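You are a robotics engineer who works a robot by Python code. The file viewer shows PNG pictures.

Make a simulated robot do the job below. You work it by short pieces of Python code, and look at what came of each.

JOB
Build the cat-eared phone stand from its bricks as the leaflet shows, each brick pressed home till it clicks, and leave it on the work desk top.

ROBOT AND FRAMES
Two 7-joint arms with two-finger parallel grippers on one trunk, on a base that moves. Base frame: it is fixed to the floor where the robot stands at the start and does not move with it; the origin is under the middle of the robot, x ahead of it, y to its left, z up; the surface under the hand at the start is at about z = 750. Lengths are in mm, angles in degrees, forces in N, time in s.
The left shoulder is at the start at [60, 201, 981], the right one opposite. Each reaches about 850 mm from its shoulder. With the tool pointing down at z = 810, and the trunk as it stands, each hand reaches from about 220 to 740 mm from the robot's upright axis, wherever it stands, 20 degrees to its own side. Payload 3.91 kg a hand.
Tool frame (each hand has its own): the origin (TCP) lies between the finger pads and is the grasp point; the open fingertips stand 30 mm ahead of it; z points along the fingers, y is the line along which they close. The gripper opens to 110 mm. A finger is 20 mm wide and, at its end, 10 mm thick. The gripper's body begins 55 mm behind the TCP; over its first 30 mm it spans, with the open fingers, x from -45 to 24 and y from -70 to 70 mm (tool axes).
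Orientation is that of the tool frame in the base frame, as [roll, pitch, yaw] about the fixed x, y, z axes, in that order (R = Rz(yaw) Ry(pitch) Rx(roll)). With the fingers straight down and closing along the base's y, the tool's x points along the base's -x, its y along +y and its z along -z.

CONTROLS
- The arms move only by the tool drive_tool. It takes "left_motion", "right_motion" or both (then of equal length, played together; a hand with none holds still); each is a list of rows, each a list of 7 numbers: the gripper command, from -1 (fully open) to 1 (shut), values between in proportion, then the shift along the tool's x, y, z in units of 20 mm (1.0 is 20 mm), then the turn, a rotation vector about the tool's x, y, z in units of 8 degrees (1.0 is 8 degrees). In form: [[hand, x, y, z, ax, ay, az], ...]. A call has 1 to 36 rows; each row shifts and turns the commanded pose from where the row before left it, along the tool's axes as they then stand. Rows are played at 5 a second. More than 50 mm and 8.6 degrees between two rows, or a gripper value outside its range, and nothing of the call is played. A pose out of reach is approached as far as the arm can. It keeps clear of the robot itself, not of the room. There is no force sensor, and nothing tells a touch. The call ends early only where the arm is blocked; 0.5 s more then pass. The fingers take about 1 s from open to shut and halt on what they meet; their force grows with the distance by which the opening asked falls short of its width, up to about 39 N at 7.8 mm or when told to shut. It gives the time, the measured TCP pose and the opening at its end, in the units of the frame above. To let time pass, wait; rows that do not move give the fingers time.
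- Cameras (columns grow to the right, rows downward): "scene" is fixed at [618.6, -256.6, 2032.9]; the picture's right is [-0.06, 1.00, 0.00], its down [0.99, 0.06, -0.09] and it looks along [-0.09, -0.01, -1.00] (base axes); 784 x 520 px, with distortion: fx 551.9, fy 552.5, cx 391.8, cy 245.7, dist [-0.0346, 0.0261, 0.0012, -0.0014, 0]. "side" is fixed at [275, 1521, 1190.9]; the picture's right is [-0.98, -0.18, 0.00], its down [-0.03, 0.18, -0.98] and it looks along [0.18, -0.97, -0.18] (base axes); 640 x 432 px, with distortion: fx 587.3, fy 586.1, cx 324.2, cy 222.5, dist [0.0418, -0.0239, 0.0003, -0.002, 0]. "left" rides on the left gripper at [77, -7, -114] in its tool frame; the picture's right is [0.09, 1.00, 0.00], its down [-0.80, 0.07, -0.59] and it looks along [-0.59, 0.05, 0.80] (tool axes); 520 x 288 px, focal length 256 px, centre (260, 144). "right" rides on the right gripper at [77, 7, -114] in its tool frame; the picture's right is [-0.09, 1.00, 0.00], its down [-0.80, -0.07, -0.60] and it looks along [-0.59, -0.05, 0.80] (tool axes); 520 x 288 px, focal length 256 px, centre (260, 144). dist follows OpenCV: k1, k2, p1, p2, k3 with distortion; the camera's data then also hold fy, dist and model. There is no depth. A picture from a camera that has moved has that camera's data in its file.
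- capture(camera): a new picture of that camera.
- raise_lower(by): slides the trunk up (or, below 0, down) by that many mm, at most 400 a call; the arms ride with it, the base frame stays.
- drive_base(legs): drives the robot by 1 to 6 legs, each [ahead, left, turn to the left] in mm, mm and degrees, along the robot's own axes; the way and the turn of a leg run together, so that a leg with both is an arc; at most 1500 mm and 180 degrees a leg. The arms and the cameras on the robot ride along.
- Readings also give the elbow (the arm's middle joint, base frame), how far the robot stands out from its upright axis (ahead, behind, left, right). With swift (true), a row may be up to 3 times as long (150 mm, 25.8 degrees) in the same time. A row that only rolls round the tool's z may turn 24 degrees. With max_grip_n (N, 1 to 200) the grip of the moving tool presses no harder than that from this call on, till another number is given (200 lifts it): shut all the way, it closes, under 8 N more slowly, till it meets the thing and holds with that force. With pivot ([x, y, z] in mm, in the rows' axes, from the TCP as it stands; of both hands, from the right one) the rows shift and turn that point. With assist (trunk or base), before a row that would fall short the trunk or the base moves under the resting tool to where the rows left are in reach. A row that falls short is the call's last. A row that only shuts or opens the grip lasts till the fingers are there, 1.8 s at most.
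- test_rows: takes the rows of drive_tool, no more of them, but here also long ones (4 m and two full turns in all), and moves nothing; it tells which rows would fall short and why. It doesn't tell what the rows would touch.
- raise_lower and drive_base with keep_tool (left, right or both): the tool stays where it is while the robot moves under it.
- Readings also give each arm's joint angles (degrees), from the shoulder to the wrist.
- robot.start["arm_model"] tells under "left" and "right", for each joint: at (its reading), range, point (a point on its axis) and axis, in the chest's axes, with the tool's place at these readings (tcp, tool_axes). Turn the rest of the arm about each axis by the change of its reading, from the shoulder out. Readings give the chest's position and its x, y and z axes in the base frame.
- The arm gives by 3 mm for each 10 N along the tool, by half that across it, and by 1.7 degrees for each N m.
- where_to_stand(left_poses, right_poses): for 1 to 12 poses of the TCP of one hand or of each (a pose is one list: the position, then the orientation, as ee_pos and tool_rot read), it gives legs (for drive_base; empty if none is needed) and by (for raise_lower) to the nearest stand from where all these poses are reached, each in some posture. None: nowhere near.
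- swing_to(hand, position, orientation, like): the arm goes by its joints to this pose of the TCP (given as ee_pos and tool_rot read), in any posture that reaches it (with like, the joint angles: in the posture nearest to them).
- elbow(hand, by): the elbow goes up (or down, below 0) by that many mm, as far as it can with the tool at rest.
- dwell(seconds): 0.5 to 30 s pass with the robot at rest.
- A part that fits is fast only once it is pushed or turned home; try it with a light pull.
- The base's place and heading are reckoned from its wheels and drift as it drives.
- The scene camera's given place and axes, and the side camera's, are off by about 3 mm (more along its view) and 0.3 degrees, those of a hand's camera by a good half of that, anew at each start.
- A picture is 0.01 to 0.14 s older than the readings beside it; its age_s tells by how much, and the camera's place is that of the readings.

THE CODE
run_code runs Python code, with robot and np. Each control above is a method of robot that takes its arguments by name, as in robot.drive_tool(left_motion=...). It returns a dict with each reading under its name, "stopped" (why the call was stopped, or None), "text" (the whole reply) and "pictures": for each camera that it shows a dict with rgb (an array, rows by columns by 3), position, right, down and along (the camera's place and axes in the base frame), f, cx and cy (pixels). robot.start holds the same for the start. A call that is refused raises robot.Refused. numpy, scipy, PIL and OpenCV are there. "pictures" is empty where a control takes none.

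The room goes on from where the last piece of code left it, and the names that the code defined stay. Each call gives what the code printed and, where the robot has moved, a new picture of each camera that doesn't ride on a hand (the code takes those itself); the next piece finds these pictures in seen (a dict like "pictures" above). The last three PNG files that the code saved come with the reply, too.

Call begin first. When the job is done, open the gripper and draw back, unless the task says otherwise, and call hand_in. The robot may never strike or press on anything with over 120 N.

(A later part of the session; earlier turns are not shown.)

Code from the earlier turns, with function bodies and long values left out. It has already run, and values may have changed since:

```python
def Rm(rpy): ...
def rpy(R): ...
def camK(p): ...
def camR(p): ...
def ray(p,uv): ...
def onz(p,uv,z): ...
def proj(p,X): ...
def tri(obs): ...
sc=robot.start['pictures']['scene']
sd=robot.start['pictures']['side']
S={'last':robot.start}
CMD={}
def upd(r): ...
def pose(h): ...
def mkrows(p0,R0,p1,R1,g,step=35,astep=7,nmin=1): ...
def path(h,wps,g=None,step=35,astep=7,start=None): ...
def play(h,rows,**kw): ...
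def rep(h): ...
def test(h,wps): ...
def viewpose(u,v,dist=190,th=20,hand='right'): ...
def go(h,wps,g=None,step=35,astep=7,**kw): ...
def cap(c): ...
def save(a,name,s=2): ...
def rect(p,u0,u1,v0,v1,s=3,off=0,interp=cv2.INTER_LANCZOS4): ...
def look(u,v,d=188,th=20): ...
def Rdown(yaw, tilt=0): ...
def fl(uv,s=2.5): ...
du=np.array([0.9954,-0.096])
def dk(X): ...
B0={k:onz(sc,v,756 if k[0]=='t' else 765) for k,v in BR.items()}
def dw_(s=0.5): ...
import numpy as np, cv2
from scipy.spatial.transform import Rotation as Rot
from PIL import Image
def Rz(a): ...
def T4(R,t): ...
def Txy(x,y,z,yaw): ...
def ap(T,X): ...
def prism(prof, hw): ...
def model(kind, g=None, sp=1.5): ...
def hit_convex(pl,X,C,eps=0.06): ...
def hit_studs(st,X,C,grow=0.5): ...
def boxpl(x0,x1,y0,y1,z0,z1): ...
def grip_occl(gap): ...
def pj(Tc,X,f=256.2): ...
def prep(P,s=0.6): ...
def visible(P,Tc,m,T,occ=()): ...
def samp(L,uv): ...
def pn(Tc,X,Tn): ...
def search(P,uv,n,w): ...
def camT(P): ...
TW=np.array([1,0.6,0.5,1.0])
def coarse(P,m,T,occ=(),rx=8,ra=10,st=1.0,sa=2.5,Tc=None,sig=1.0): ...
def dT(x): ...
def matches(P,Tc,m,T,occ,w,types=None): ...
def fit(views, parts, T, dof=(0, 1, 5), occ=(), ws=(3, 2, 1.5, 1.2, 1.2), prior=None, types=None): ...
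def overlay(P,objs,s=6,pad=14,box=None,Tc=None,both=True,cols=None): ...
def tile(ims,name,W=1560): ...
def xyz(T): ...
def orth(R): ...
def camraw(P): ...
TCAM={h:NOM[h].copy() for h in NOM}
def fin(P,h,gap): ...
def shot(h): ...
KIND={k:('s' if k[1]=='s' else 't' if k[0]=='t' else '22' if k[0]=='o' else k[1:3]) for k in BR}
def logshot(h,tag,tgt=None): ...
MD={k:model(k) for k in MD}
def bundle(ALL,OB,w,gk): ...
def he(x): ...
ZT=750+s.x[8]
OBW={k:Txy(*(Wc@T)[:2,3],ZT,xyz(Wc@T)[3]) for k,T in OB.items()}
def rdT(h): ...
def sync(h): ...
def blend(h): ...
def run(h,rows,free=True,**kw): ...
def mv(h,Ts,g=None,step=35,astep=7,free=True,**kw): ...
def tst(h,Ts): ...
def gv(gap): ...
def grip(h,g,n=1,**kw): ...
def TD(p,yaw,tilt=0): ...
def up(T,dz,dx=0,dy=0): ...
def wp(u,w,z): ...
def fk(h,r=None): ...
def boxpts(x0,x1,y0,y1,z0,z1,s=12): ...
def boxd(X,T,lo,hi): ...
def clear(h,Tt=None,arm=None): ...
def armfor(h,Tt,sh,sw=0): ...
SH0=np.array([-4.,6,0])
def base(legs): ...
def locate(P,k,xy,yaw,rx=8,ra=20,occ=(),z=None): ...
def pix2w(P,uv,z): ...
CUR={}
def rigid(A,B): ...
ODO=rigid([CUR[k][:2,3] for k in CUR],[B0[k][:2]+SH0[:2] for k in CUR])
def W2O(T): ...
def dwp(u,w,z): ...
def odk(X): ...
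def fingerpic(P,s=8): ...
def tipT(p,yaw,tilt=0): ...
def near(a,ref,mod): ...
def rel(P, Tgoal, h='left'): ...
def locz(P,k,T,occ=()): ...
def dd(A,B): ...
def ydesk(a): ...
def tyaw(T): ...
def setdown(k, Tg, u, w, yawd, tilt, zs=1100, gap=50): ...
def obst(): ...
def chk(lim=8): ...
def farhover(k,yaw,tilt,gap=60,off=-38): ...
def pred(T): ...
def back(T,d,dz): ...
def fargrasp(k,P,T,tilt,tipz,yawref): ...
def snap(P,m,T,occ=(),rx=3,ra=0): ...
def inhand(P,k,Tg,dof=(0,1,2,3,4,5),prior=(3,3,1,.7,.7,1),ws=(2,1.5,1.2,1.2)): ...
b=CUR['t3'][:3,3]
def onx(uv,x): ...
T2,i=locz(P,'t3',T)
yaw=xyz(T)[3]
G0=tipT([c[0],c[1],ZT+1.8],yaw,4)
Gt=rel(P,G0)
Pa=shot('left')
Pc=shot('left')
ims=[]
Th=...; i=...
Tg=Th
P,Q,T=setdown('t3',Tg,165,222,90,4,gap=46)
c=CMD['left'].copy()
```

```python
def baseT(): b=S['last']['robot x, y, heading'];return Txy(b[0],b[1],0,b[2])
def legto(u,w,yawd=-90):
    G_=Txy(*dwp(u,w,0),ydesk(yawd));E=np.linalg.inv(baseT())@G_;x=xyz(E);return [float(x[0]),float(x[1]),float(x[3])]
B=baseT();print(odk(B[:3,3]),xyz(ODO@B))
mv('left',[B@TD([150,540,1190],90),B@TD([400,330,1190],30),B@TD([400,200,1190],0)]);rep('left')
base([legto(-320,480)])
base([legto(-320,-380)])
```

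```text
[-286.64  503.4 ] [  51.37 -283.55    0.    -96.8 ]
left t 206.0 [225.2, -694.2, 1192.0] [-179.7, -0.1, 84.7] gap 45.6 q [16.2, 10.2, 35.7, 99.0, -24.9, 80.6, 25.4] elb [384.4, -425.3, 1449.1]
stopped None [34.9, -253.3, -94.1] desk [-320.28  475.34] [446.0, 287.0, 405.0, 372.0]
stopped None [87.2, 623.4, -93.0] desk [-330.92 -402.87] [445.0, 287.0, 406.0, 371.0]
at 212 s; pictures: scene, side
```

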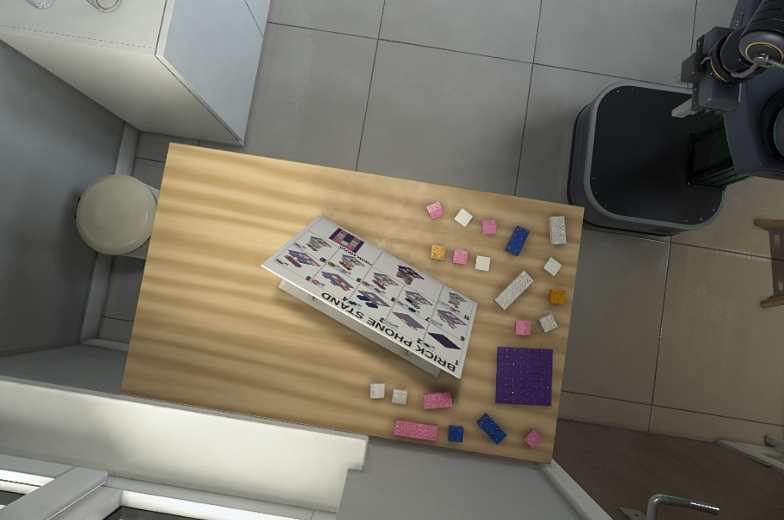

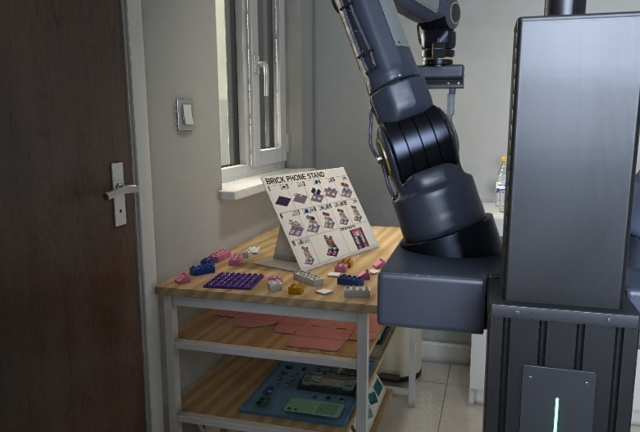

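```python
print(dk(onz(sc,[(590,130),(588,190)],280)))
base([legto(130,-385)])
B=baseT();mv('left',[B@TD([500,150,1120],0)]);dw_();P=shot('left');save(P['rgb'][:200],'a.png',3)
for k in ['w22','o1','ps3','w26','t2','b24a']: print(k,pj(camT(P),ap(W2O(OBW[k]),[0,0,18]))*3)
```

```text
[[-355.36 -142.11]
 [-156.84 -159.35]]
stopped None [551.9, 577.7, -93.6] desk [ 135.86 -390.58] [447.0, 287.0, 404.0, 372.0]
w22 [761.28 -95.72]
o1 [ 635.37 -146.11]
ps3 [787.66  29.87]
w26 [638.15  78.16]
t2 [ 496.98 -119.18]
b24a [432.17  68.83]
at 216 s; pictures: scene, side, a.png
```

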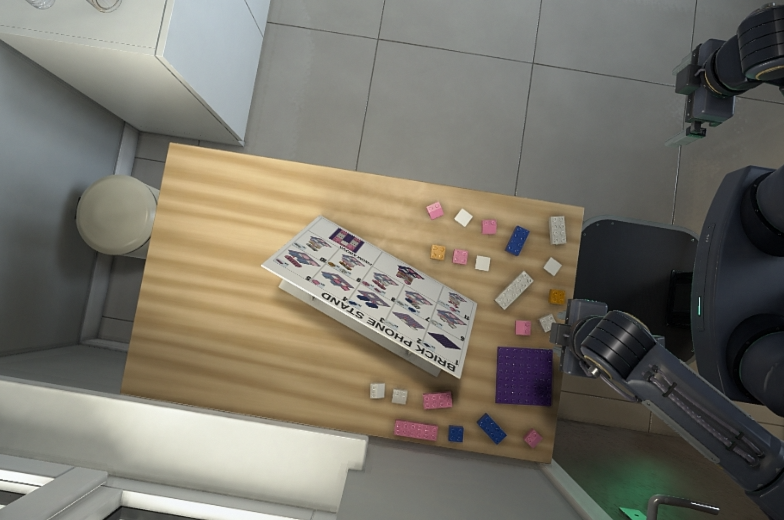

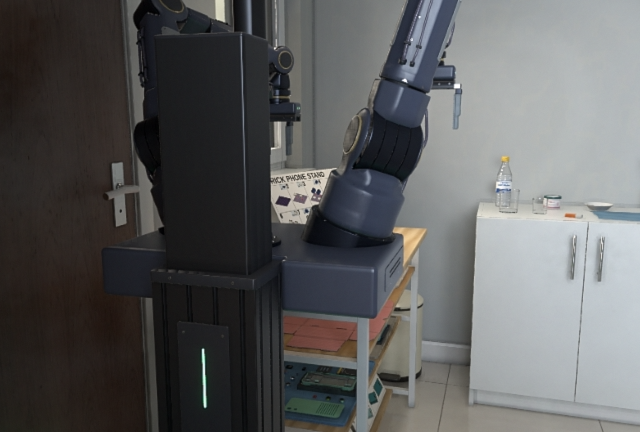

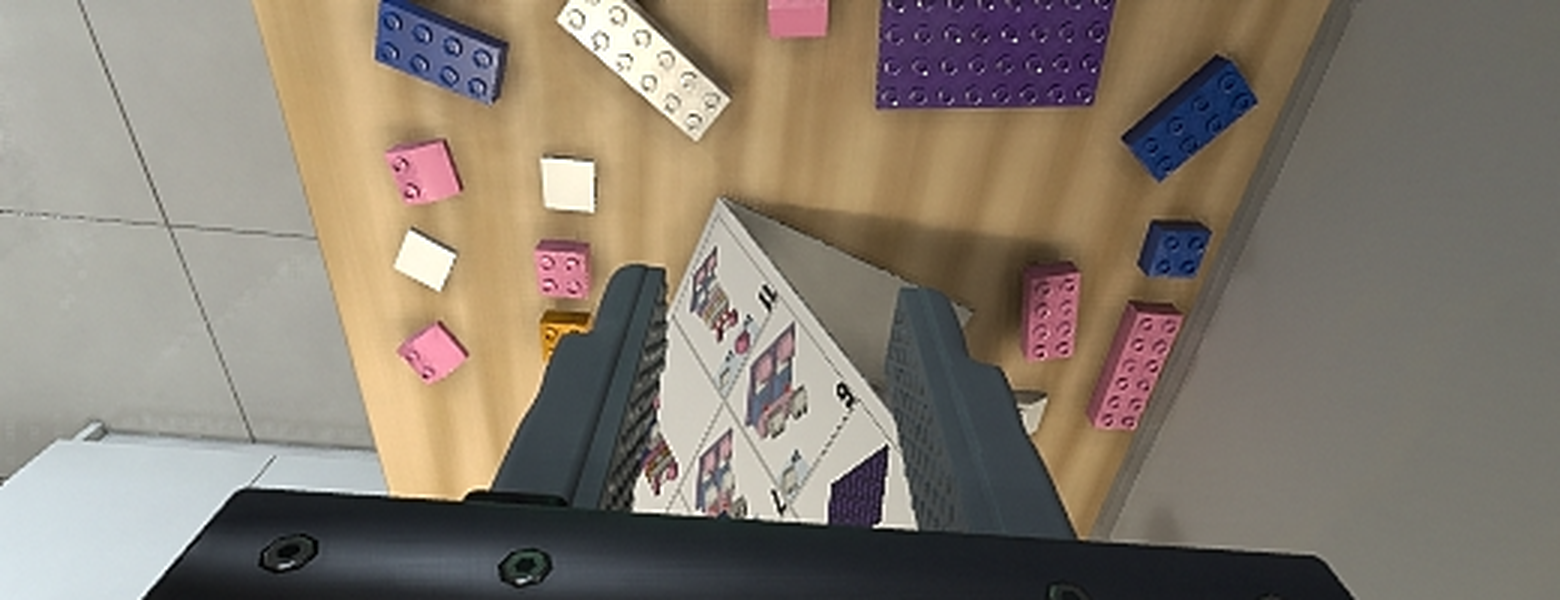

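```python
def reloc(P,ks,rx=12,ra=5):
    global ODO
    A=[];Bw=[]
    for k in ks:
        T0=W2O(OBW[k]);m=MD[KIND[k]]
        if visible(P,camT(P),m,T0).sum()<0.45*len(m['X']): continue
        T,i=locate(P,k,T0[:2,3],xyz(T0)[3],rx=rx,ra=ra)
        if i['inl']>0.7: A.append(T[:2,3]);Bw.append(OBW[k][:2,3])
        print(k,(xyz(T)-xyz(T0)),i['inl'],i['s'])
    O=rigid(A,Bw);res=np.linalg.norm(ap(O,np.c_[A,np.zeros(len(A))])[:,:2]-Bw,axis=1);print('res',res)
    if res.max()<4: ODO=O
    print('ODO',xyz(ODO),'base',odk(baseT()[:3,3]),xyz(ODO@baseT())[3])
reloc(P,['w26','b24a','ps2','t3','p22','b24b','b22','p24','p26'],rx=18,ra=7.5)
```

```text
w26 [4.53 9.9  0.   1.12] 0.79 0.39
b24a [4.38 8.08 0.   0.6 ] 0.79 0.44
ps2 [5.17 7.53 0.   0.6 ] 0.78 0.38
t3 [7.43 7.25 0.   0.18] 0.79 0.55
p22 [ 7.81  9.22  0.   -0.25] 0.91 0.35
b24b [ 6.72 11.74  0.    0.75] 0.77 0.48
b22 [ 7.42 11.85  0.    0.67] 0.82 0.49
p24 [ 9.57 -0.28  0.    0.98] 0.59 0.35
p26 [ 8.4  11.54  0.    0.38] 0.86 0.36
res [1.57 1.41 1.23 1.48 1.23 0.71 0.68 0.92]
ODO [-10.47  -7.41   0.    -1.94] base [ 140.02 -376.43] -95.54414328294799
at 216 s; pictures: none, as the robot has not moved
```

```python
base([legto(150,-305)])
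KIND['P']='P'
pc=onz(sc,[(498,347),(552,349),(551,405),(495,403)],756).mean(0)+SH0;OBW['P']=Txy(pc[0],pc[1],ZT,1)
mv('left',[TD(dwp(330,110,1050),ydesk(-90))],g=gv(100));dw_();P=shot('left');rep('left');print(clear('left'))
reloc(P,['w26','b24a','ps2','t3','p22','b24b','b22','ps3','w22','o1'],rx=10,ra=5)
T0=W2O(OBW['P']);T,i=locate(P,'P',T0[:2,3],xyz(T0)[3],rx=6,ra=5);print(xyz(T),i);TP=T
im1=overlay(P,[(MD['P'],T)],s=3,box=[0,0,520,200],both=False)
VP=[]
for yaw in(-90,0):
    mv('left',[TD(ap(TP,[0,0,0])+[0,0,130],xyz(TP)[3]+yaw)@T4(np.eye(3),[-10,0,0])]);dw_();Q=shot('left');VP.append(Q);print(clear('left'));rep('left')
    T=snap(Q,MD['P'],TP,rx=4,ra=1);T,i=fit([Q],[(MD['P'],np.eye(4))],T,dof=range(6));print(xyz(T),dd(TP,T),i);Q['TP']=T
tile([im1]+[overlay(Q,[(MD['P'],Q['TP'])],s=3.5,both=False) for Q in VP],'a.png')
```

```text
stopped None [556.2, 505.0, -93.5] desk [ 144.48 -309.74] [551.0, 287.0, 399.0, 372.0]
left t 219.5 [711.3, 82.2, 1051.8] [-179.9, -0.1, 86.5] gap 99.9 q [14.1, 24.0, 29.3, 111.3, -37.0, 58.6, 36.4] elb [883.0, 289.5, 1420.9]
{'wall': ('upper', 56)}
w26 [-1.46  0.15  0.    0.43] 0.71 0.45
b24a [-1.45 -0.64  0.    0.44] 0.81 0.49
ps2 [-1.34 -0.89  0.    0.38] 0.81 0.44
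t3 [ 1.2  -1.59  0.   -0.24] 0.9 0.54
b24b [ 0.44 -0.83  0.    0.2 ] 0.86 0.51
b22 [ 0.07 -1.13  0.   -0.32] 0.83 0.48
ps3 [-1.27  0.97  0.    0.25] 0.83 0.42
res [1.17 0.89 0.84 1.97 1.08 0.93 1.67]
ODO [-9.9  -6.44  0.   -1.98] base [ 149.84 -304.93] -95.4806401012727
[790.71  95.66 749.61   2.17] {'n': 1161, 'inl': 0.8, 'rms': 0.24, 'sd': array([0.09, 0.09, 0.12]), 's': np.float64(0.35)}
{'leaf': ('tool', 108), 'wall': ('upper', 27)}
left t 222.3 [791.8, 85.5, 880.1] [-180.0, 0.2, 91.9] gap 99.9 q [21.9, 41.9, 11.6, 115.3, -59.0, 32.1, 45.2] elb [905.2, 209.5, 1349.1]
[790.42  96.15 750.18   2.13] [-0.27  0.51  0.57  0.2   0.07 -0.04] {'n': 1386, 'inl': 0.92, 'rms': 0.19, 'sd': array([0.05, 0.1 , 0.25, 0.21, 0.22, 0.08])}
{'leaf': ('tool', 95), 'wall': ('upper', 77)}
left t 225.9 [799.5, 95.4, 880.6] [180.0, 0.0, -177.8] gap 99.9 q [7.6, 40.6, -7.7, 116.8, -39.7, 23.0, 119.2] elb [853.7, 206.2, 1376.5]
[791.28  95.3  749.65   2.23] [ 0.56 -0.38  0.04  0.17 -0.07  0.06] {'n': 1414, 'inl': 0.97, 'rms': 0.18, 'sd': array([0.09, 0.05, 0.23, 0.21, 0.2 , 0.07])}
at 226 s; pictures: scene, side, a.png
```

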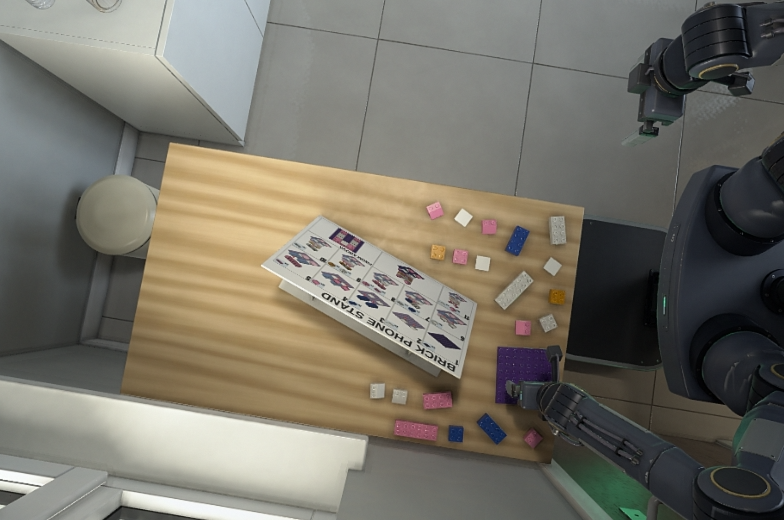

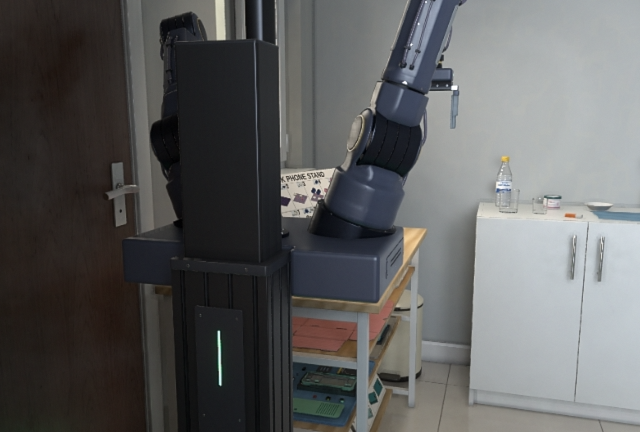

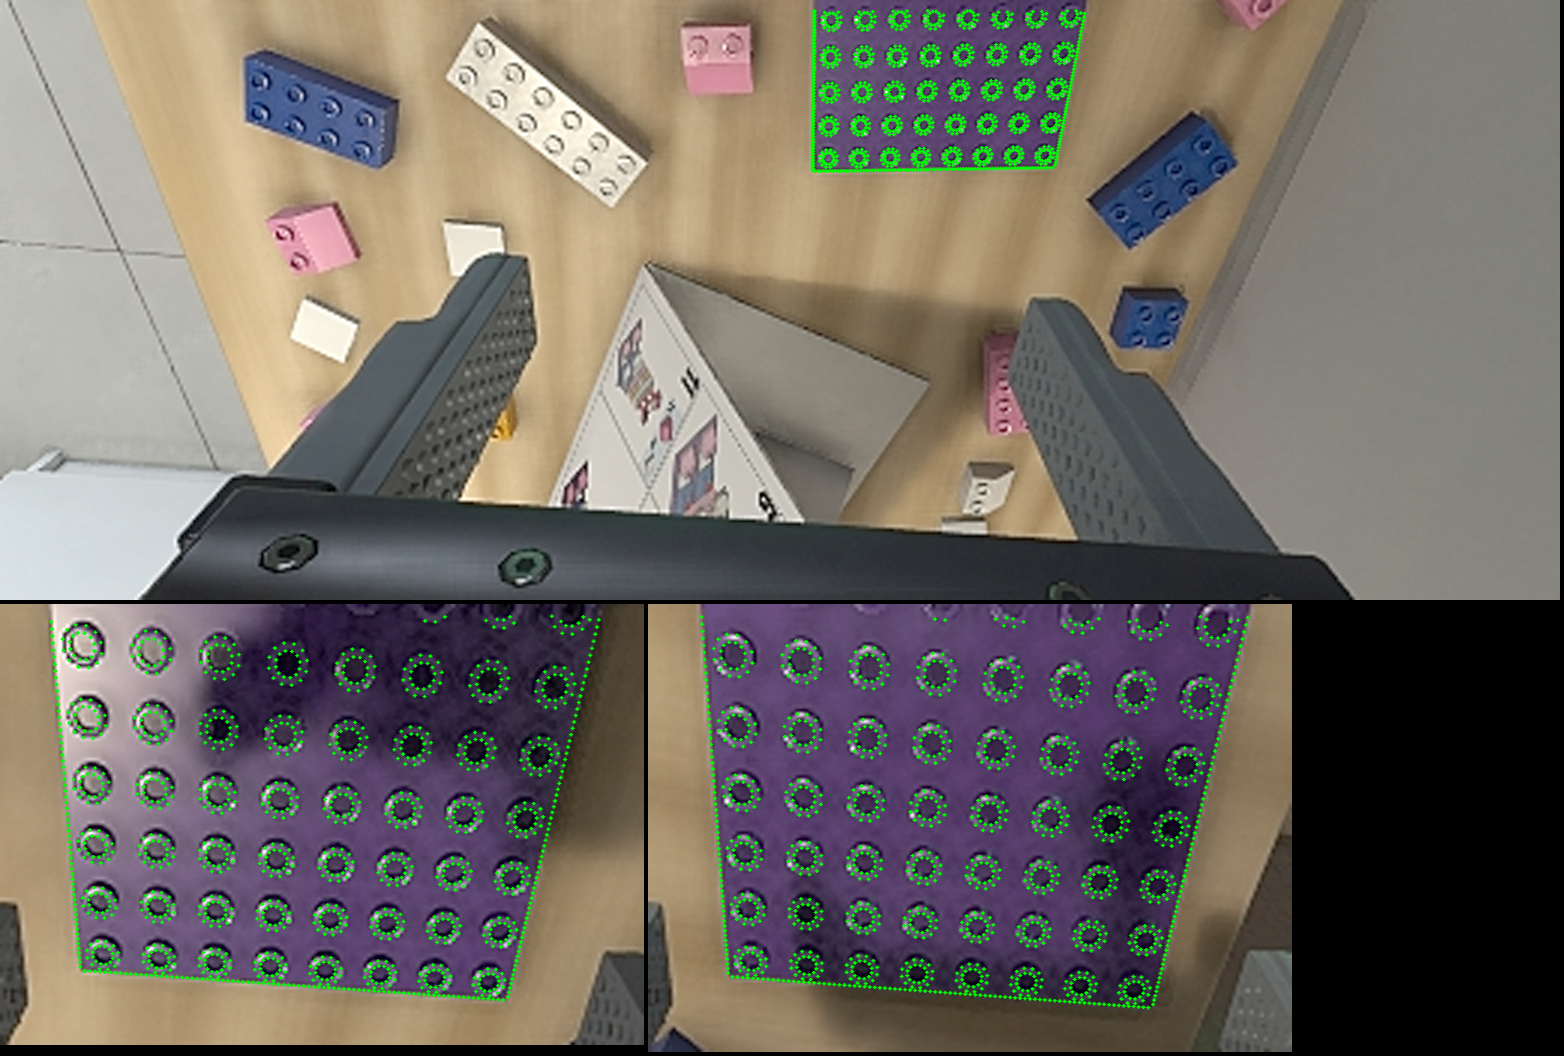

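```python
OBW['P']=ODO@Txy(790.8,95.7,ZT,2.18)
_ob2=obst
def obst():
    o=_ob2();T=o['wall'][0];o['wall']=(T,[597,-1500,0],[700,1500,2000]);o['frame']=(T,[585,-15,0],[700,95,2100]);return o
print(clear('left'))
mv('left',up(CMD['left'],170,-40));print(clear('left'))
base([legto(60,-300)])
B=baseT()
mv('left',[TD(dwp(380,60,1060),ydesk(0),10)]);dw_();print(clear('left'));Pw1=shot('left')
mv('left',[TD(dwp(380,150,1090),ydesk(0),10)]);dw_();print(clear('left'));Pw2=shot('left');rep('left')
tile([np.array(Image.fromarray(Q['rgb'][:200]).resize((1560,600),Image.LANCZOS)) for Q in(Pw1,Pw2)],'a.png')
def onx(uv,x):
    Tc=TCAM['left'];d=Tc[:3,:3]@np.array([(uv[0]/3-.5-259.5)/256.2,(uv[1]/3-.5-143.5)/256.2,1]);return Tc[:3,3]+d*(x-Tc[0,3])/d[0]
print(onx((238,490),24),onx((1325,556),24),onx((1360,598),24))
```

```text
{'leaf': ('tool', 95), 'wall': ('upper', 71), 'frame': ('upper', 59)}
{'wall': ('upper', 75), 'frame': ('upper', 72)}
stopped None [466.4, 500.6, -93.5] desk [  55.93 -300.5 ] [460.0, 287.0, 379.0, 372.0]
{}
{'leaf': ('tool', 105)}
left t 233.3 [757.8, 36.7, 1088.4] [180.0, 9.8, 176.2] gap 99.9 q [3.1, 19.4, -1.4, 99.3, -33.3, 63.1, 101.1] elb [768.9, 313.7, 1439.1]
[ 24.   -54.06 -56.8 ] [ 24.    54.02 -56.73] [ 24.    54.22 -62.33]
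at 233 s; pictures: scene, side, a.png
```

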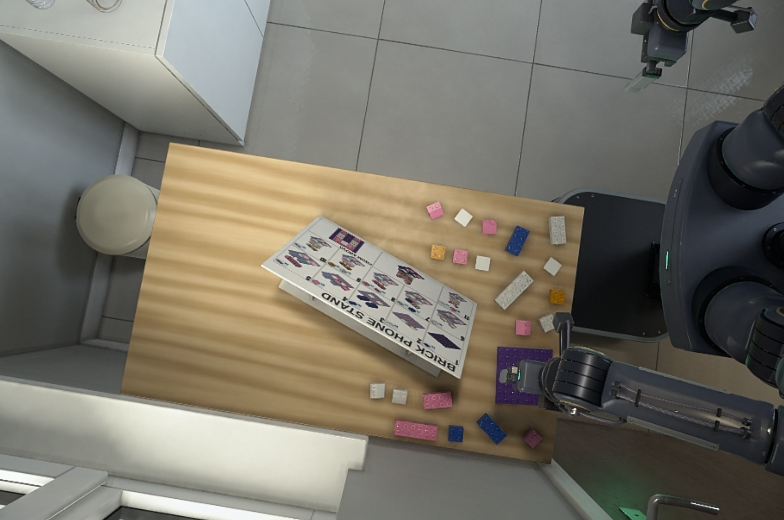

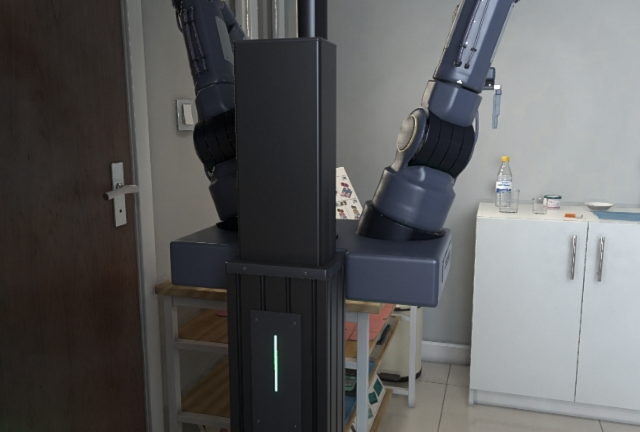

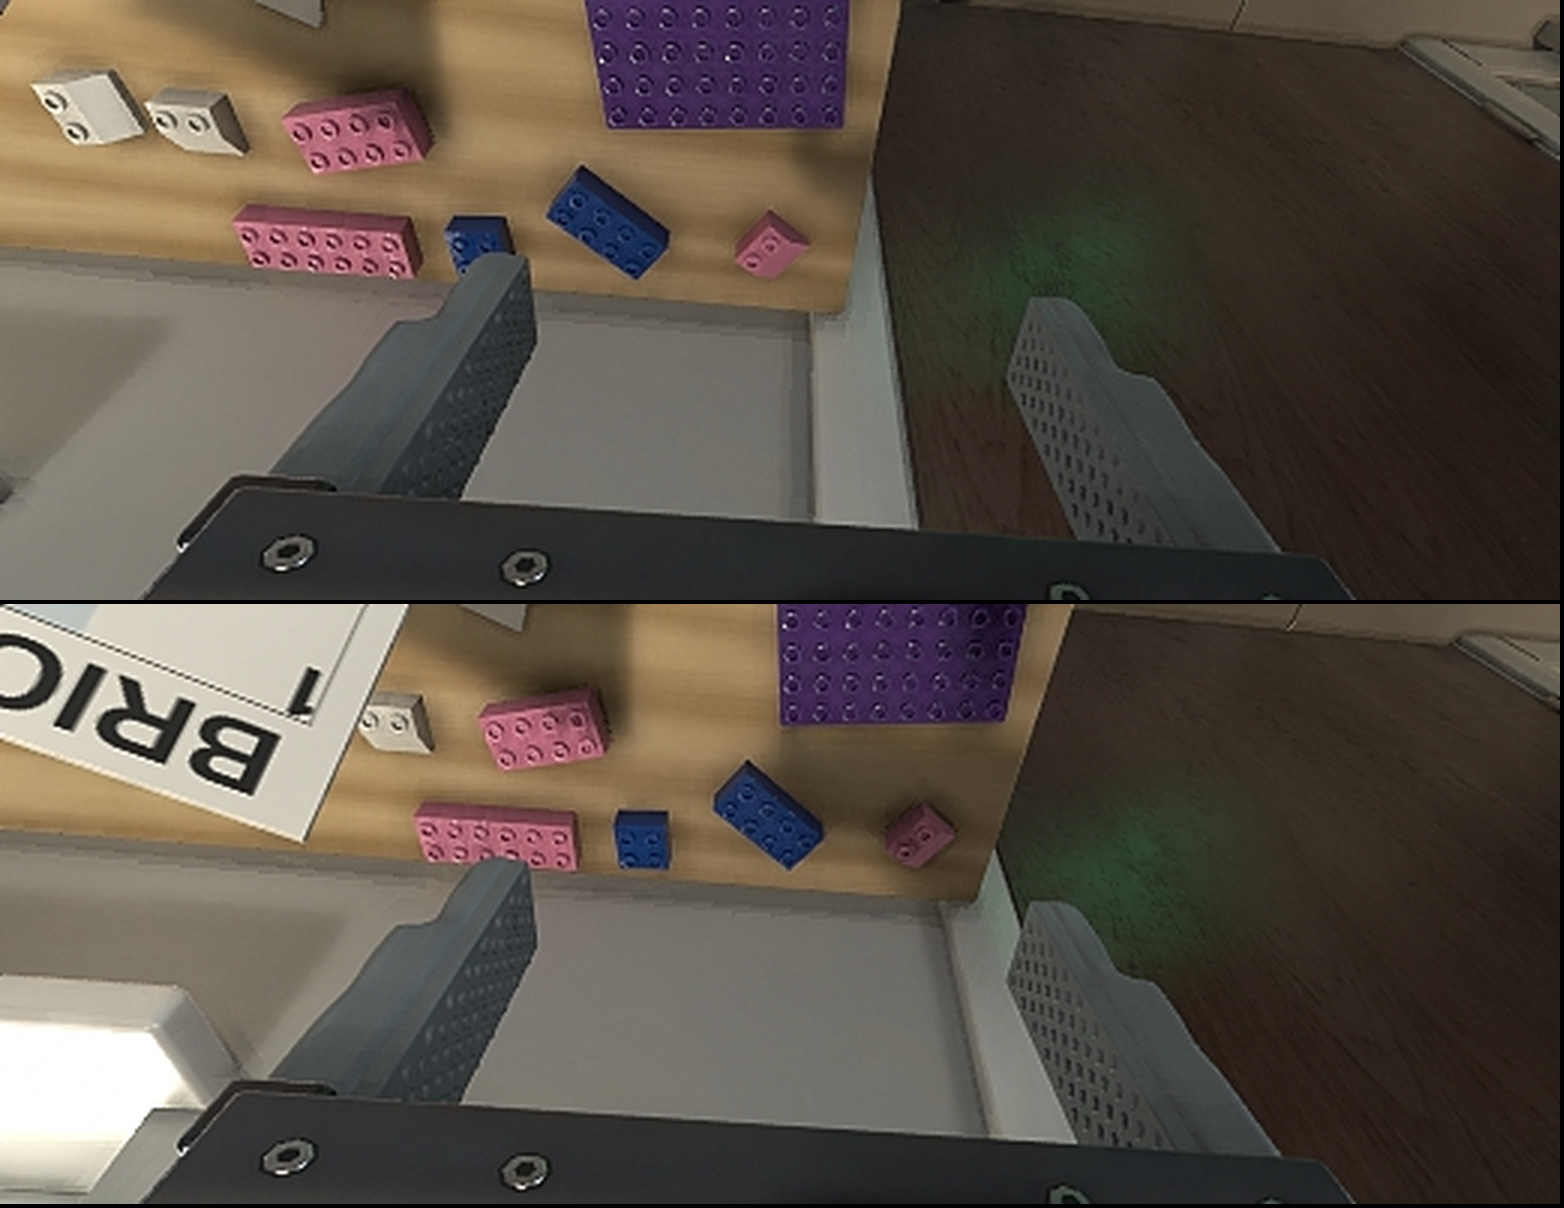

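```python
T0=W2O(OBW['P'])
reloc(Pw1,['b24b','b22','p24','p26','ws1','ws2'],rx=10,ra=5)
def ray3(P,uv):
    Tc=camT(P);d=Tc[:3,:3]@np.array([(uv[0]/3-.5-259.5)/256.2,(uv[1]/3-.5-143.5)/256.2,1]);return Tc[:3,3],d
def x2(a,b):
    (o1,d1),(o2,d2)=a,b;t=np.linalg.solve(np.c_[d1[:2],-d2[:2]],(o2-o1)[:2]);return odk(o1+d1*t[0])
print(x2(ray3(Pw1,(811,450)),ray3(Pw2,(972,456))),x2(ray3(Pw1,(907,450)),ray3(Pw2,(1066,500))))
print('desk back edge',odk(pix2w(Pw1,(700/3,303/3),ZT)),'corner',odk(pix2w(Pw1,(843/3,312/3),ZT)))
v=ray(sd,[(177,100),(193,130)])
for d in v:
    o=sd['position'];t=(605-dk(o)[0])/(d[:2]@du);print('switch',dk(o+d*t),(o+d*t)[2])
T,i=locate(Pw1,'ps4',pix2w(Pw1,(772/3,243/3),ZT+12),135,rx=6,ra=20);print(xyz(T),i);OBW['ps4']=ODO@T
T,i=locate(Pw1,'P',W2O(OBW['P'])[:2,3],xyz(W2O(OBW['P']))[3],rx=6,ra=2.5);print(xyz(T),xyz(W2O(OBW['P'])),i)
tile([overlay(Pw1,[(MD['s'],W2O(OBW['ps4']))],s=8)],'a.png')
for k,T in OBW.items(): print(k,dk(T[:3,3]-SH0),round(xyz(T)[3]+5.5,1))
```

```text
b24b [ 1.33 -0.87  0.    0.17] 0.83 0.49
p24 [ 1.27 -1.21  0.    0.44] 0.76 0.39
p26 [ 1.5  -1.24  0.    0.11] 0.78 0.4
ws1 [ 1.41 -1.26  0.    0.37] 0.84 0.45
ws2 [ 1.33 -1.5   0.   -0.23] 0.89 0.43
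res [0.33 0.09 0.13 0.03 0.29]
ODO [-11.13  -4.65   0.    -2.02] base [  59.5  -296.43] -95.5151313348065
[604.65  21.71] [635.34 -43.58]
desk back edge [594.9   94.01] corner [593.03  -0.82]
switch [605.   168.21] 1230.4627253869783
switch [605.   251.24] 1146.7572516076611
[927.62 124.28 749.61 140.49] {'n': 205, 'inl': 0.65, 'rms': 0.23, 'sd': array([0.31, 0.33, 1.63]), 's': np.float64(0.29)}
[791.16  95.31 749.61   2.07] [792.03  94.43 749.61   2.21] {'n': 919, 'inl': 0.86, 'rms': 0.21, 'sd': array([0.09, 0.12, 0.13]), 's': np.float64(0.35)}
b24a [104.79 148.71] -17.6
w26 [219.7  142.58] -37.3
t2 [151.36  58.12] 61.7
o1 [219.63  40.89] 0.7
w22 [282.22  55.22] 32.7
ps3 [301.18 110.2 ] -84.1
w24 [66.35 58.24] 11.5
ps2 [ 82.01 217.98] 11.0
o2 [157.59 329.42] 90.1
p22 [160.26 276.26] 90.0
t3 [165.56 219.19] 89.5
ws2 [489.63 415.93] 97.2
ws1 [495.67 364.46] -0.4
p24 [490.3  278.71] 102.8
p26 [562.47 316.97] 90.4
b22 [557.56 226.6 ] 3.2
b24b [534.39 148.18] 51.8
P [409.2   89.26] 5.7
ps4 [542.72  51.21] 144.0
at 233 s; pictures: a.png
```

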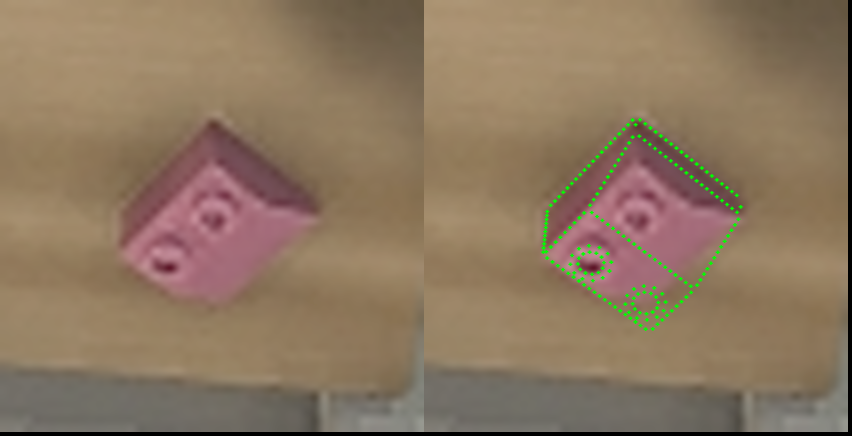

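```python
T,i=locate(Pw1,'ps4',pix2w(Pw1,(772/3,243/3),ZT+12),50,rx=6,ra=10);print(xyz(T),i);OBW['ps4']=ODO@T
OBW['P']=ODO@Txy(791.2,95.3,ZT,182.1)
OBW['t1']=Txy(*(B0['t1']+SH0)[:2],ZT,55);OBW['ps1']=Txy(*(B0['ps1']+SH0)[:2],ZT,25)
src3=r'''
def obst():
    o=_ob2();T=o['wall'][0];o['wall']=(T,[602,-1500,0],[700,1500,2000]);o['switch']=(T,[590,-260,1135],[700,-160,1240]);return o
TOOLP=np.r_[boxpts(-25,25,-60,60,-105,-55),boxpts(-46,0,-22,22,-105,-55),boxpts(25,110,-30,18,-145,-100),boxpts(-11,11,-42,42,-55,0)]
Z0=6.4;HB=19.2
SLOT={'tL':(-32,-16,0,0),'tR':(32,-16,0,0),'bL':(-32,32,0,90),'bR':(32,32,0,90),'sL':(-32,-48,0,-90),'sR':(32,-48,0,-90),
 'p26':(0,48,1,0),'wL':(-32,16,1,-90),'wR':(32,16,1,-90),'w24':(-16,32,2,0),'b22':(32,32,2,0),'p22':(-32,32,3,0),'p24':(16,32,3,0),
 'oL':(-32,32,4,0),'w22':(0,32,4,0),'oR':(32,32,4,0),'w26':(0,32,5,0),'eL':(-32,32,6,0),'eR':(32,32,6,180),'tT':(0,32,6,0)}
def slotT(s): x,y,l,a=SLOT[s];return Txy(x,y,Z0+l*HB,a)
def parts(): return [(MD['P'],np.eye(4))]+[(MD[KIND[k]],slotT(s)) for s,k in BUILT.items()]
def mtop(): return ZT+max([11]+[slotT(s)[2,3]+24 for s in BUILT])
def dyaw(T): return near(tyaw(ODO@T)+5.5,-110,360)   # desk yaw of the tool
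def yawpath(T0,T1,n=None):
    # waypoints that turn the way that stays inside the wrist's range
    a0,a1=dyaw(T0),dyaw(T1);n=n or max(1,int(np.ceil(abs(a1-a0)/60)));out=[]
    B0_=Rz(a0).T@T0[:3,:3];B1_=Rz(a1).T@T1[:3,:3];rv=Rot.from_matrix(B0_.T@B1_).as_rotvec()
    for i in range(1,n+1):
        s=i/n;out.append(T4(Rz(a0+(a1-a0)*s)@B0_@Rot.from_rotvec(rv*s).as_matrix(),T0[:3,3]*(1-s)+T1[:3,3]*s))
    return out
def swivel():
    sh,el,wr=fk('left');T0=rdT('left');sws=np.arange(-90,91,2);a=[armfor('left',T0,sh,s) for s in sws]
    return sh,(0 if a[0] is None else sws[np.argmin([np.linalg.norm(x[1]-el) for x in a])])
def pathclear(Ts):
    sh,sw=swivel();T0=CMD['left'];o={}
    for T1 in Ts:
        for T in yawpath(T0,T1,max(2,int(np.linalg.norm(T1[:3,3]-T0[:3,3])/30),int(abs(dyaw(T1)-dyaw(T0))/15))):
            a=armfor('left',T,sh,sw)
            if a is None: o['reach']=('far',-1);continue
            for k,v in clear('left',T,a).items():
                if k not in o or v[1]<o[k][1]: o[k]=v
        T0=T1
    return o
def safe(Ts,g=None,lim=15,step=35,quiet=False):
    W=[];T0=CMD['left']
    for T in Ts: W+=yawpath(T0,T);T0=T
    c=pathclear(W)
    if any(v[1]<lim for v in c.values()): raise RuntimeError(f'path too near {c}')
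    t=tst('left',W)
    if t!='every row is in reach': raise RuntimeError(t)
    mv('left',W,g=g,step=step,free=False);dw_();blend('left');c2=clear('left')
    if not quiet: print('path',{k:v for k,v in c.items() if v[1]<60},'now',{k:v for k,v in c2.items() if v[1]<60},'q',S['last']['left_joint angles'])
def travel(T,g=None,zt=None,via=(),lim=15):
    c=CMD['left'];zt=max(zt or mtop()+30+12+25,T[2,3])
    safe([up(c,max(0,zt-c[2,3]))]+list(via)+[up(T,zt-T[2,3]),T],g,lim)
def loose(k): return [(MD[KIND[j]],W2O(T)) for j,T in OBW.items() if j not in(k,'P') and j not in BUILT.values() and np.linalg.norm(T[:2,3]-OBW[k][:2,3])<90]
def hover(k,look,gap=None,tilt=0,rx=8,ra=10,zt=None,via=(),tipz=36):
    T0=W2O(OBW[k]);yaw=near(xyz(T0)[3],ydesk(look),90)
    travel(tipT([T0[0,3],T0[1,3],ZT+tipz],yaw,tilt),gv(gap or 70),zt,via)
    P=shot('left');T,i=locate(P,k,T0[:2,3],xyz(T0)[3],rx=rx,ra=ra);print(k,'seen',xyz(T)-xyz(T0),i);OBW[k]=ODO@T
    return P,T
def fingerroom(k,G0,gap):
    X=np.r_[boxpts(-10,10,gap/2,gap/2+10,5,30,4),boxpts(-10,10,-gap/2-10,-gap/2,5,30,4)];X=ap(G0,X);d={}
    for j,T in OBW.items():
        if j==k or j in BUILT.values(): continue
        m=MD[KIND[j]];hi=m['ed'].reshape(-1,3).max(0)+[0,0,5];v=boxd(X,W2O(T),[-hi[0],-hi[1],0],hi).min()
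        if v<20: d[j]=round(float(v),1)
    return d
def grasp(k,P,T,tipz=7,gap=46,tilt=0,off=(0,0),lift=40):
    def goal(P,T):
        yaw=near(xyz(T)[3],tyaw(CMD['left']),90);c=T[:3,3]+Rz(yaw)@[off[0],off[1],0];G0=tipT([c[0],c[1],ZT+tipz],yaw,tilt);return G0,rel(P,G0)
    G0,Gt=goal(P,T);fr=fingerroom(k,G0,gap);print('finger room',fr);assert all(v>1.5 for v in fr.values())
    mv('left',[up(Gt,min(22,CMD['left'][2,3]-Gt[2,3])),up(Gt,7)],g=gv(gap),step=12)
    P=shot('left');m=MD[KIND[k]];T=snap(P,m,Txy(T[0,3],T[1,3],ZT,xyz(T)[3]),rx=3,ra=1);T,i=fit([P],[(m,np.eye(4))],T,ws=(2,1.5,1.2,1.2))
    G0,Gt=goal(P,T);Tg=np.linalg.inv(G0)@T
    mv('left',Gt,step=5);grip('left',1);gp=S['last']['left_finger_gap']
    mv('left',up(CMD['left'],lift),step=15);Pc=shot('left')
    Th,i=inhand(Pc,k,Tg);print(k,'gap',gp,S['last']['left_finger_gap'],'in hand',dd(Tg,Th),i)
    HELD.update(k=k,Tg=Tg,Th=Th,P=Pc)
    return overlay(Pc,[(m,Pc['Tt']@Th)],s=5,pad=22,both=False)
'''
BUILT={};HELD={};exec(src3)
P,T=hover('t2',-118)
im=grasp('t2',P,T,tipz=2.5,gap=44)
tile([overlay(P,[(MD['t'],T)],s=5,pad=22,both=False),im],'a.png')
```

```text
[927.61 124.32 749.61  50.07] {'n': 215, 'inl': 0.82, 'rms': 0.19, 'sd': array([0.22, 0.26, 1.03]), 's': np.float64(0.33)}
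path {} now {} q [-7.9, 61.6, 3.8, 117.8, -80.3, 23.5, 61.7]
t2 seen [-2.52 -0.    0.    0.37] {'n': 104, 'inl': 0.99, 'rms': 0.17, 'sd': array([0.12, 0.12, 0.55]), 's': np.float64(0.53)}
finger room {'w24': 18.0}
t2 gap 30.6 30.6 in hand [ 0.12  0.03 -0.27  0.04 -0.01  0.16] {'n': 70, 'inl': 1.0, 'rms': 0.16, 'sd': array([0.4 , 0.26, 0.7 , 0.67, 0.59, 0.64])}
at 243 s; pictures: scene, side, a.png
```

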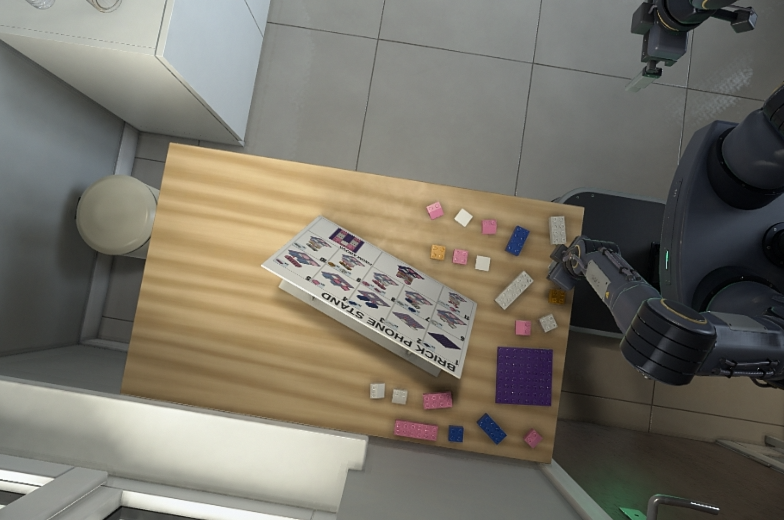

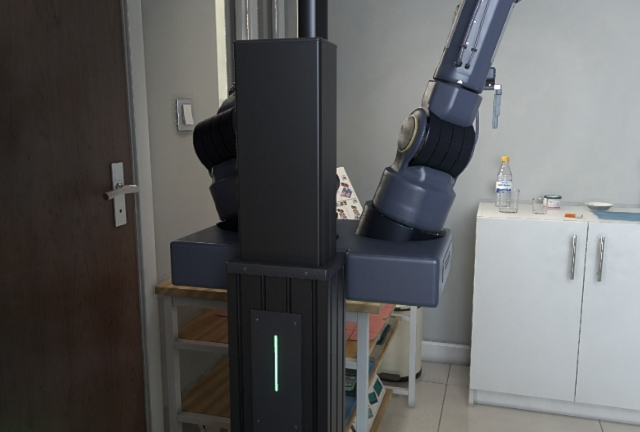

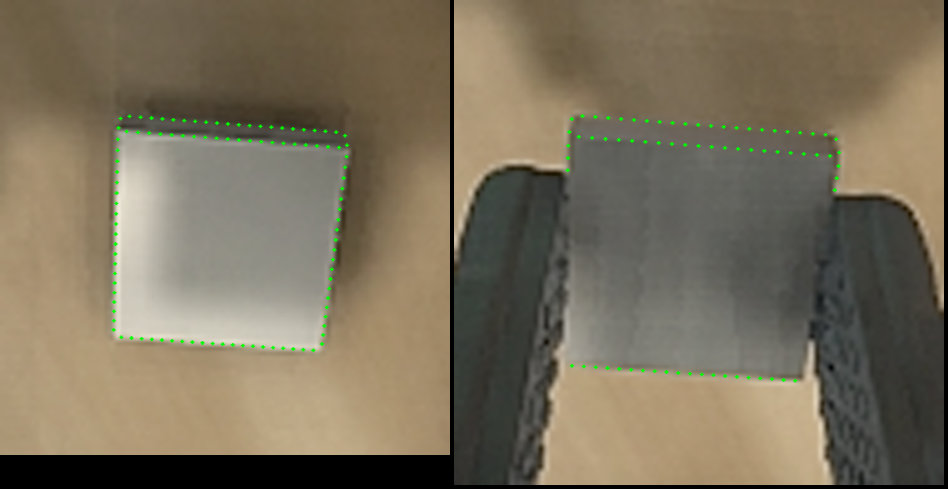

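```python
src4=r'''
def merged():
    # one model of the whole build for the coarse search
    ps=parts();return ps
def snapA(P,T,occ,rx=3,st=0.5,ra=0):
    Tc=camT(P);L=prep(P,0.8);gx=cv2.Sobel(L,cv2.CV_32F,1,0,ksize=1)/2;gy=cv2.Sobel(L,cv2.CV_32F,0,1,ksize=1)/2
    W=[(m,T@l) for m,l in parts()];X=[];Tn=[];w=[]
    for k,(m,TT) in enumerate(W):
        v=visible(P,Tc,m,TT,W[:k]+W[k+1:]+list(occ));X.append(ap(TT,m['X'][v]));Tn.append(m['T'][v]@TT[:3,:3].T);w.append(TW[m['ty'][v]])
    X,Tn,w=map(np.concatenate,(X,Tn,w));_,n=pn(Tc,X,Tn);o=np.arange(-rx,rx+.01,st);O=np.array([(a,b,0) for a in o for b in o])
    best=(-1,T);c=X.mean(0)
    for a in np.arange(-ra,ra+.01,0.5):
        D=T4(Rz(a),c-Rz(a)@c);uv=pj(Tc,ap(D,X)[None]+O[:,None]);g=np.linalg.norm(samp(gx,uv)*n[None,:,:1]+samp(gy,uv)*n[None,:,1:],axis=-1)
        s=(np.sqrt(g)*w).sum(1)/w.sum();k=s.argmax()
        if s[k]>best[0]: T2=D@T;T2[:3,3]+=O[k];best=(s[k],T2)
    return best[1]
def fitA(P,occ=(),rx=3,ra=0,T0=None):
    T=snapA(P,W2O(OBW['P']) if T0 is None else T0,occ,rx,0.5,ra)
    return fit([P],parts(),T,dof=range(6),occ=occ,ws=(2,1.5,1.2,1.2),prior=(5,5,1.0,.15,.15,2))
def symslot(s,look):
    # slot pose turned by the brick's symmetry so that the tool looks along `look`
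    k=HELD['k'];TA=W2O(OBW['P']);sym={'t':90,'22':90,'24':180,'26':180,'s':360}[KIND[k]];best=None
    for a in range(0,360,sym):
        l=slotT(s)@Txy(0,0,0,a);e=abs(near(tyaw(TA@l@np.linalg.inv(HELD['Tg']))-ydesk(look),0,360))
        if best is None or e<best[0]: best=(e,l)
    assert best[0]<25,best[0]
    return best[1]
def measure(rx=2.5,ra=0,refit=True,show=True):
    P=shot('left');k=HELD['k'];m=MD[KIND[k]];mo=dict(m);mo['eps']=-1.0
    TA,ia=fitA(P,[(mo,P['Tt']@HELD['Th'])],rx,ra)
    Th=HELD['Th'];ih={}
    if refit:
        T,ih=fit([P],[(m,np.eye(4))],P['Tt']@Th,dof=range(6),prior=(1,1,.4,.4,.4,.5),ws=(1.5,1.2,1.2),occ=[(mm,TA@l) for mm,l in parts()]);Th=np.linalg.inv(P['Tt'])@T
    l=HELD['l'];Sl=TA@l;Tb=P['Tt']@Th
    # error in axes x = look direction, y = its left, z up
    F=T4(Sl[:3,:3]@Rz(near(tyaw(P['Tt'])-xyz(Sl)[3],0,360)-near(tyaw(P['Tt'])-xyz(Sl)[3],0,90)),Sl[:3,3]);E=np.linalg.inv(F)@Tb@np.linalg.inv(Sl)@F
    e=np.r_[E[:3,3],np.degrees(Rot.from_matrix(E[:3,:3]).as_rotvec())]
    HELD.update(P=P,TA=TA,Tb=Tb,Sl=Sl,e=e,Thn=Th,ia=ia,ih=ih)
    if show: print('err',e,'slip',dd(HELD['Th'],Th)[:3],'inl',ia['inl'],ih.get('inl'),'sd',ia['sd'][:3],'cmd z',CMD['left'][2,3].round(1))
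    return e
def correct(h,gain=1.0,rot=True):
    # move so that the brick stands h above its seat
    P=HELD['P'];Th=HELD['Thn'];want=HELD['Sl']@T4(np.eye(3),[0,0,h]);Tb=HELD['Tb']
    da=near(xyz(want)[3]-xyz(Tb)[3],0,360)*gain if rot else 0;d=want[:3,3]-Tb[:3,3];d[:2]*=gain
    c=CMD['left'];pb=(c@Th)[:3,3];D=T4(Rz(da),pb-Rz(da)@pb+d);mv('left',D@c,step=8,free=False)
def pic(s=3,box=(130,0,390,185),both=True):
    P=HELD['P'];objs=[(m,HELD['TA']@l) for m,l in parts()]+[(MD[KIND[HELD['k']]],HELD['Tb'])]
    return overlay(P,objs,s=s,box=list(box),both=both,cols=[(0,255,0)]*(len(objs)-1)+[(255,40,0)])
def keepA(TA): x=xyz(TA);OBW['P']=ODO@Txy(x[0],x[1],ZT,x[3])
def approach(s,look,via=(),zt=None,h0=16,lim=15):
    HELD['s']=s;HELD['l']=l=symslot(s,look);Th=HELD['Th']
    T=W2O(OBW['P'])@l@T4(np.eye(3),[0,0,h0])@np.linalg.inv(HELD['Tg'])
    T[:3,3]+=(T@HELD['Tg'])[:3,3]-(T@Th)[:3,3]
    travel(T,None,zt,via,lim);measure(rx=5,ra=1);keepA(HELD['TA'])
def align(h=6.5,tol=0.35,n=4):
    for i in range(n):
        correct(h);e=measure()
        if max(abs(e[0]),abs(e[1]))<tol and abs(e[5])<0.35: break
    return e
'''
exec(src4)
approach('tL',-84)
e=align(7)
tile([pic()],'a.png')
```

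```text
path {'wall': ('upper', 50)} now {} q [37.8, 48.5, 3.7, 108.8, -62.4, 21.2, 28.3]
err [ 2.45 -0.51 15.13  0.   -0.6  -0.16] slip [0.08 0.1  0.14] inl 0.91 1.0 sd [0.05 0.06 0.12] cmd z 804.5
err [-0.38 -0.    8.14 -0.08 -0.53  0.29] slip [0.06 0.11 0.14] inl 0.93 1.0 sd [0.05 0.06 0.12] cmd z 796.4
err [-0.52  0.22  6.61 -0.12 -0.4  -0.23] slip [0.05 0.12 0.13] inl 0.92 0.99 sd [0.05 0.06 0.12] cmd z 795.3
err [ 0.43 -0.52  6.9  -0.08 -0.43 -0.22] slip [0.06 0.12 0.13] inl 0.92 1.0 sd [0.05 0.06 0.12] cmd z 795.7
err [-0.26  1.02  7.4  -0.06 -0.35  0.27] slip [0.06 0.13 0.13] inl 0.91 1.0 sd [0.05 0.06 0.12] cmd z 795.8
at 249 s; pictures: scene, side, a.png
```

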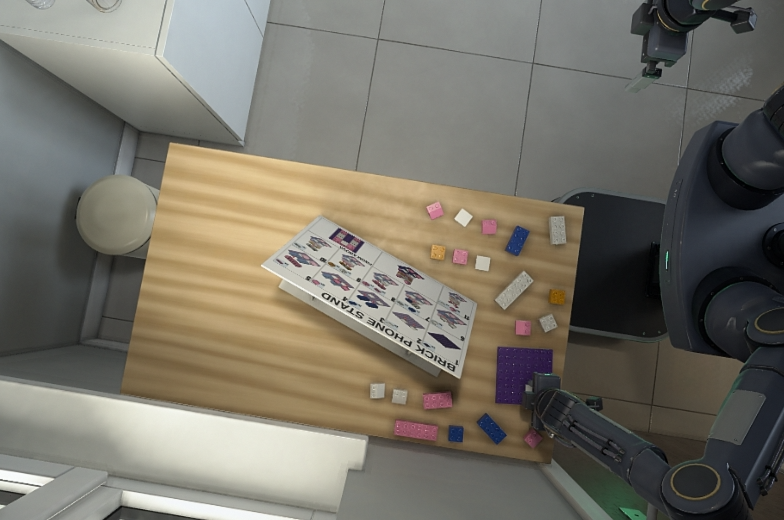

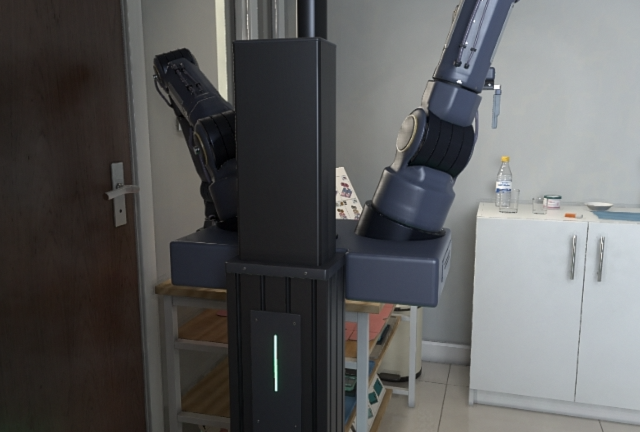

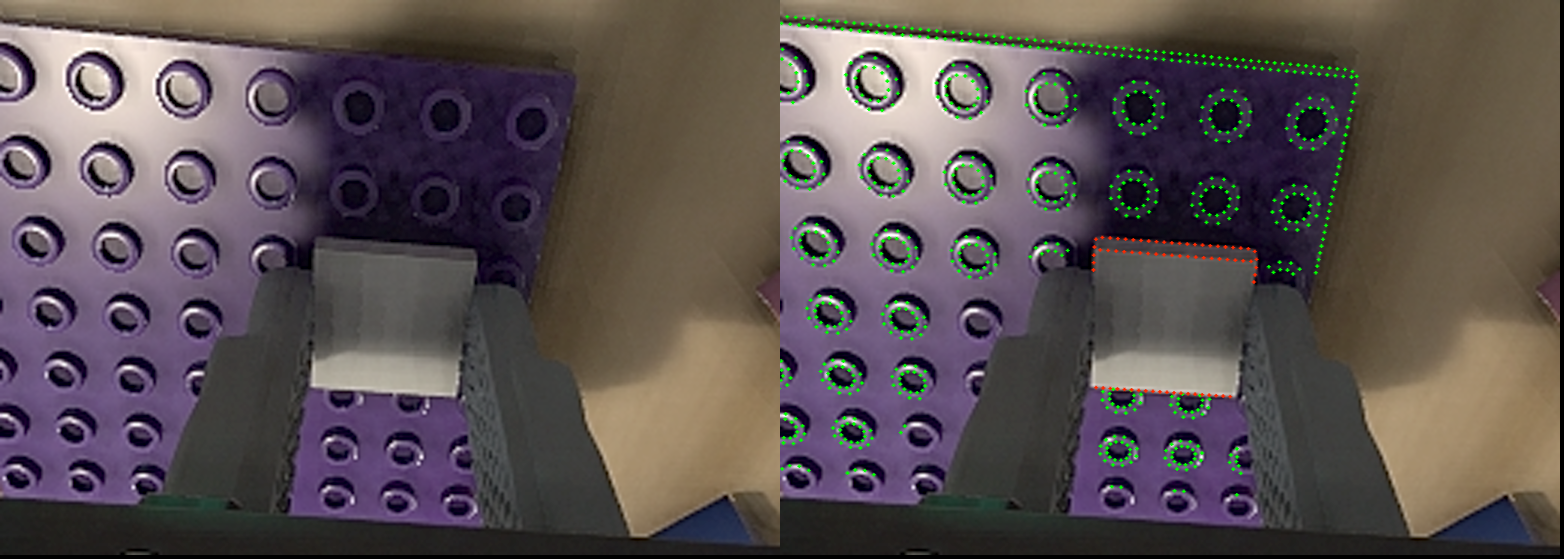

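```python
measure();dw_();measure();dw_();measure()
correct(6,gain=0.6);measure();dw_();measure()
for i in range(3):
    play('left',[[1,0,0,0,0,0,0]]);measure()
```

```text
err [-0.26  1.02  7.39 -0.06 -0.35  0.26] slip [0.05 0.13 0.13] inl 0.91 1.0 sd [0.05 0.06 0.12] cmd z 795.8
err [-0.11  1.03  7.49 -0.06 -0.37  0.28] slip [0.06 0.14 0.13] inl 0.93 1.0 sd [0.05 0.05 0.12] cmd z 795.8
err [-0.17  0.99  7.47 -0.08 -0.37  0.28] slip [0.05 0.13 0.13] inl 0.91 1.0 sd [0.05 0.06 0.12] cmd z 795.8
err [-0.18 -0.16  6.39 -0.06 -0.42  0.29] slip [0.04 0.11 0.13] inl 0.91 1.0 sd [0.05 0.06 0.12] cmd z 794.3
err [-0.24 -0.14  6.33 -0.06 -0.39  0.27] slip [0.04 0.1  0.13] inl 0.92 1.0 sd [0.05 0.05 0.12] cmd z 794.3
err [-0.24 -0.12  6.34 -0.06 -0.41  0.28] slip [0.05 0.11 0.13] inl 0.92 1.0 sd [0.05 0.05 0.12] cmd z 794.3
err [-0.23 -0.09  6.39 -0.05 -0.4   0.27] slip [0.05 0.11 0.14] inl 0.92 1.0 sd [0.05 0.05 0.12] cmd z 794.3
err [-0.23 -0.1   6.36 -0.06 -0.41  0.27] slip [0.05 0.12 0.14] inl 0.92 1.0 sd [0.05 0.05 0.12] cmd z 794.3
at 252 s; pictures: scene, side
```

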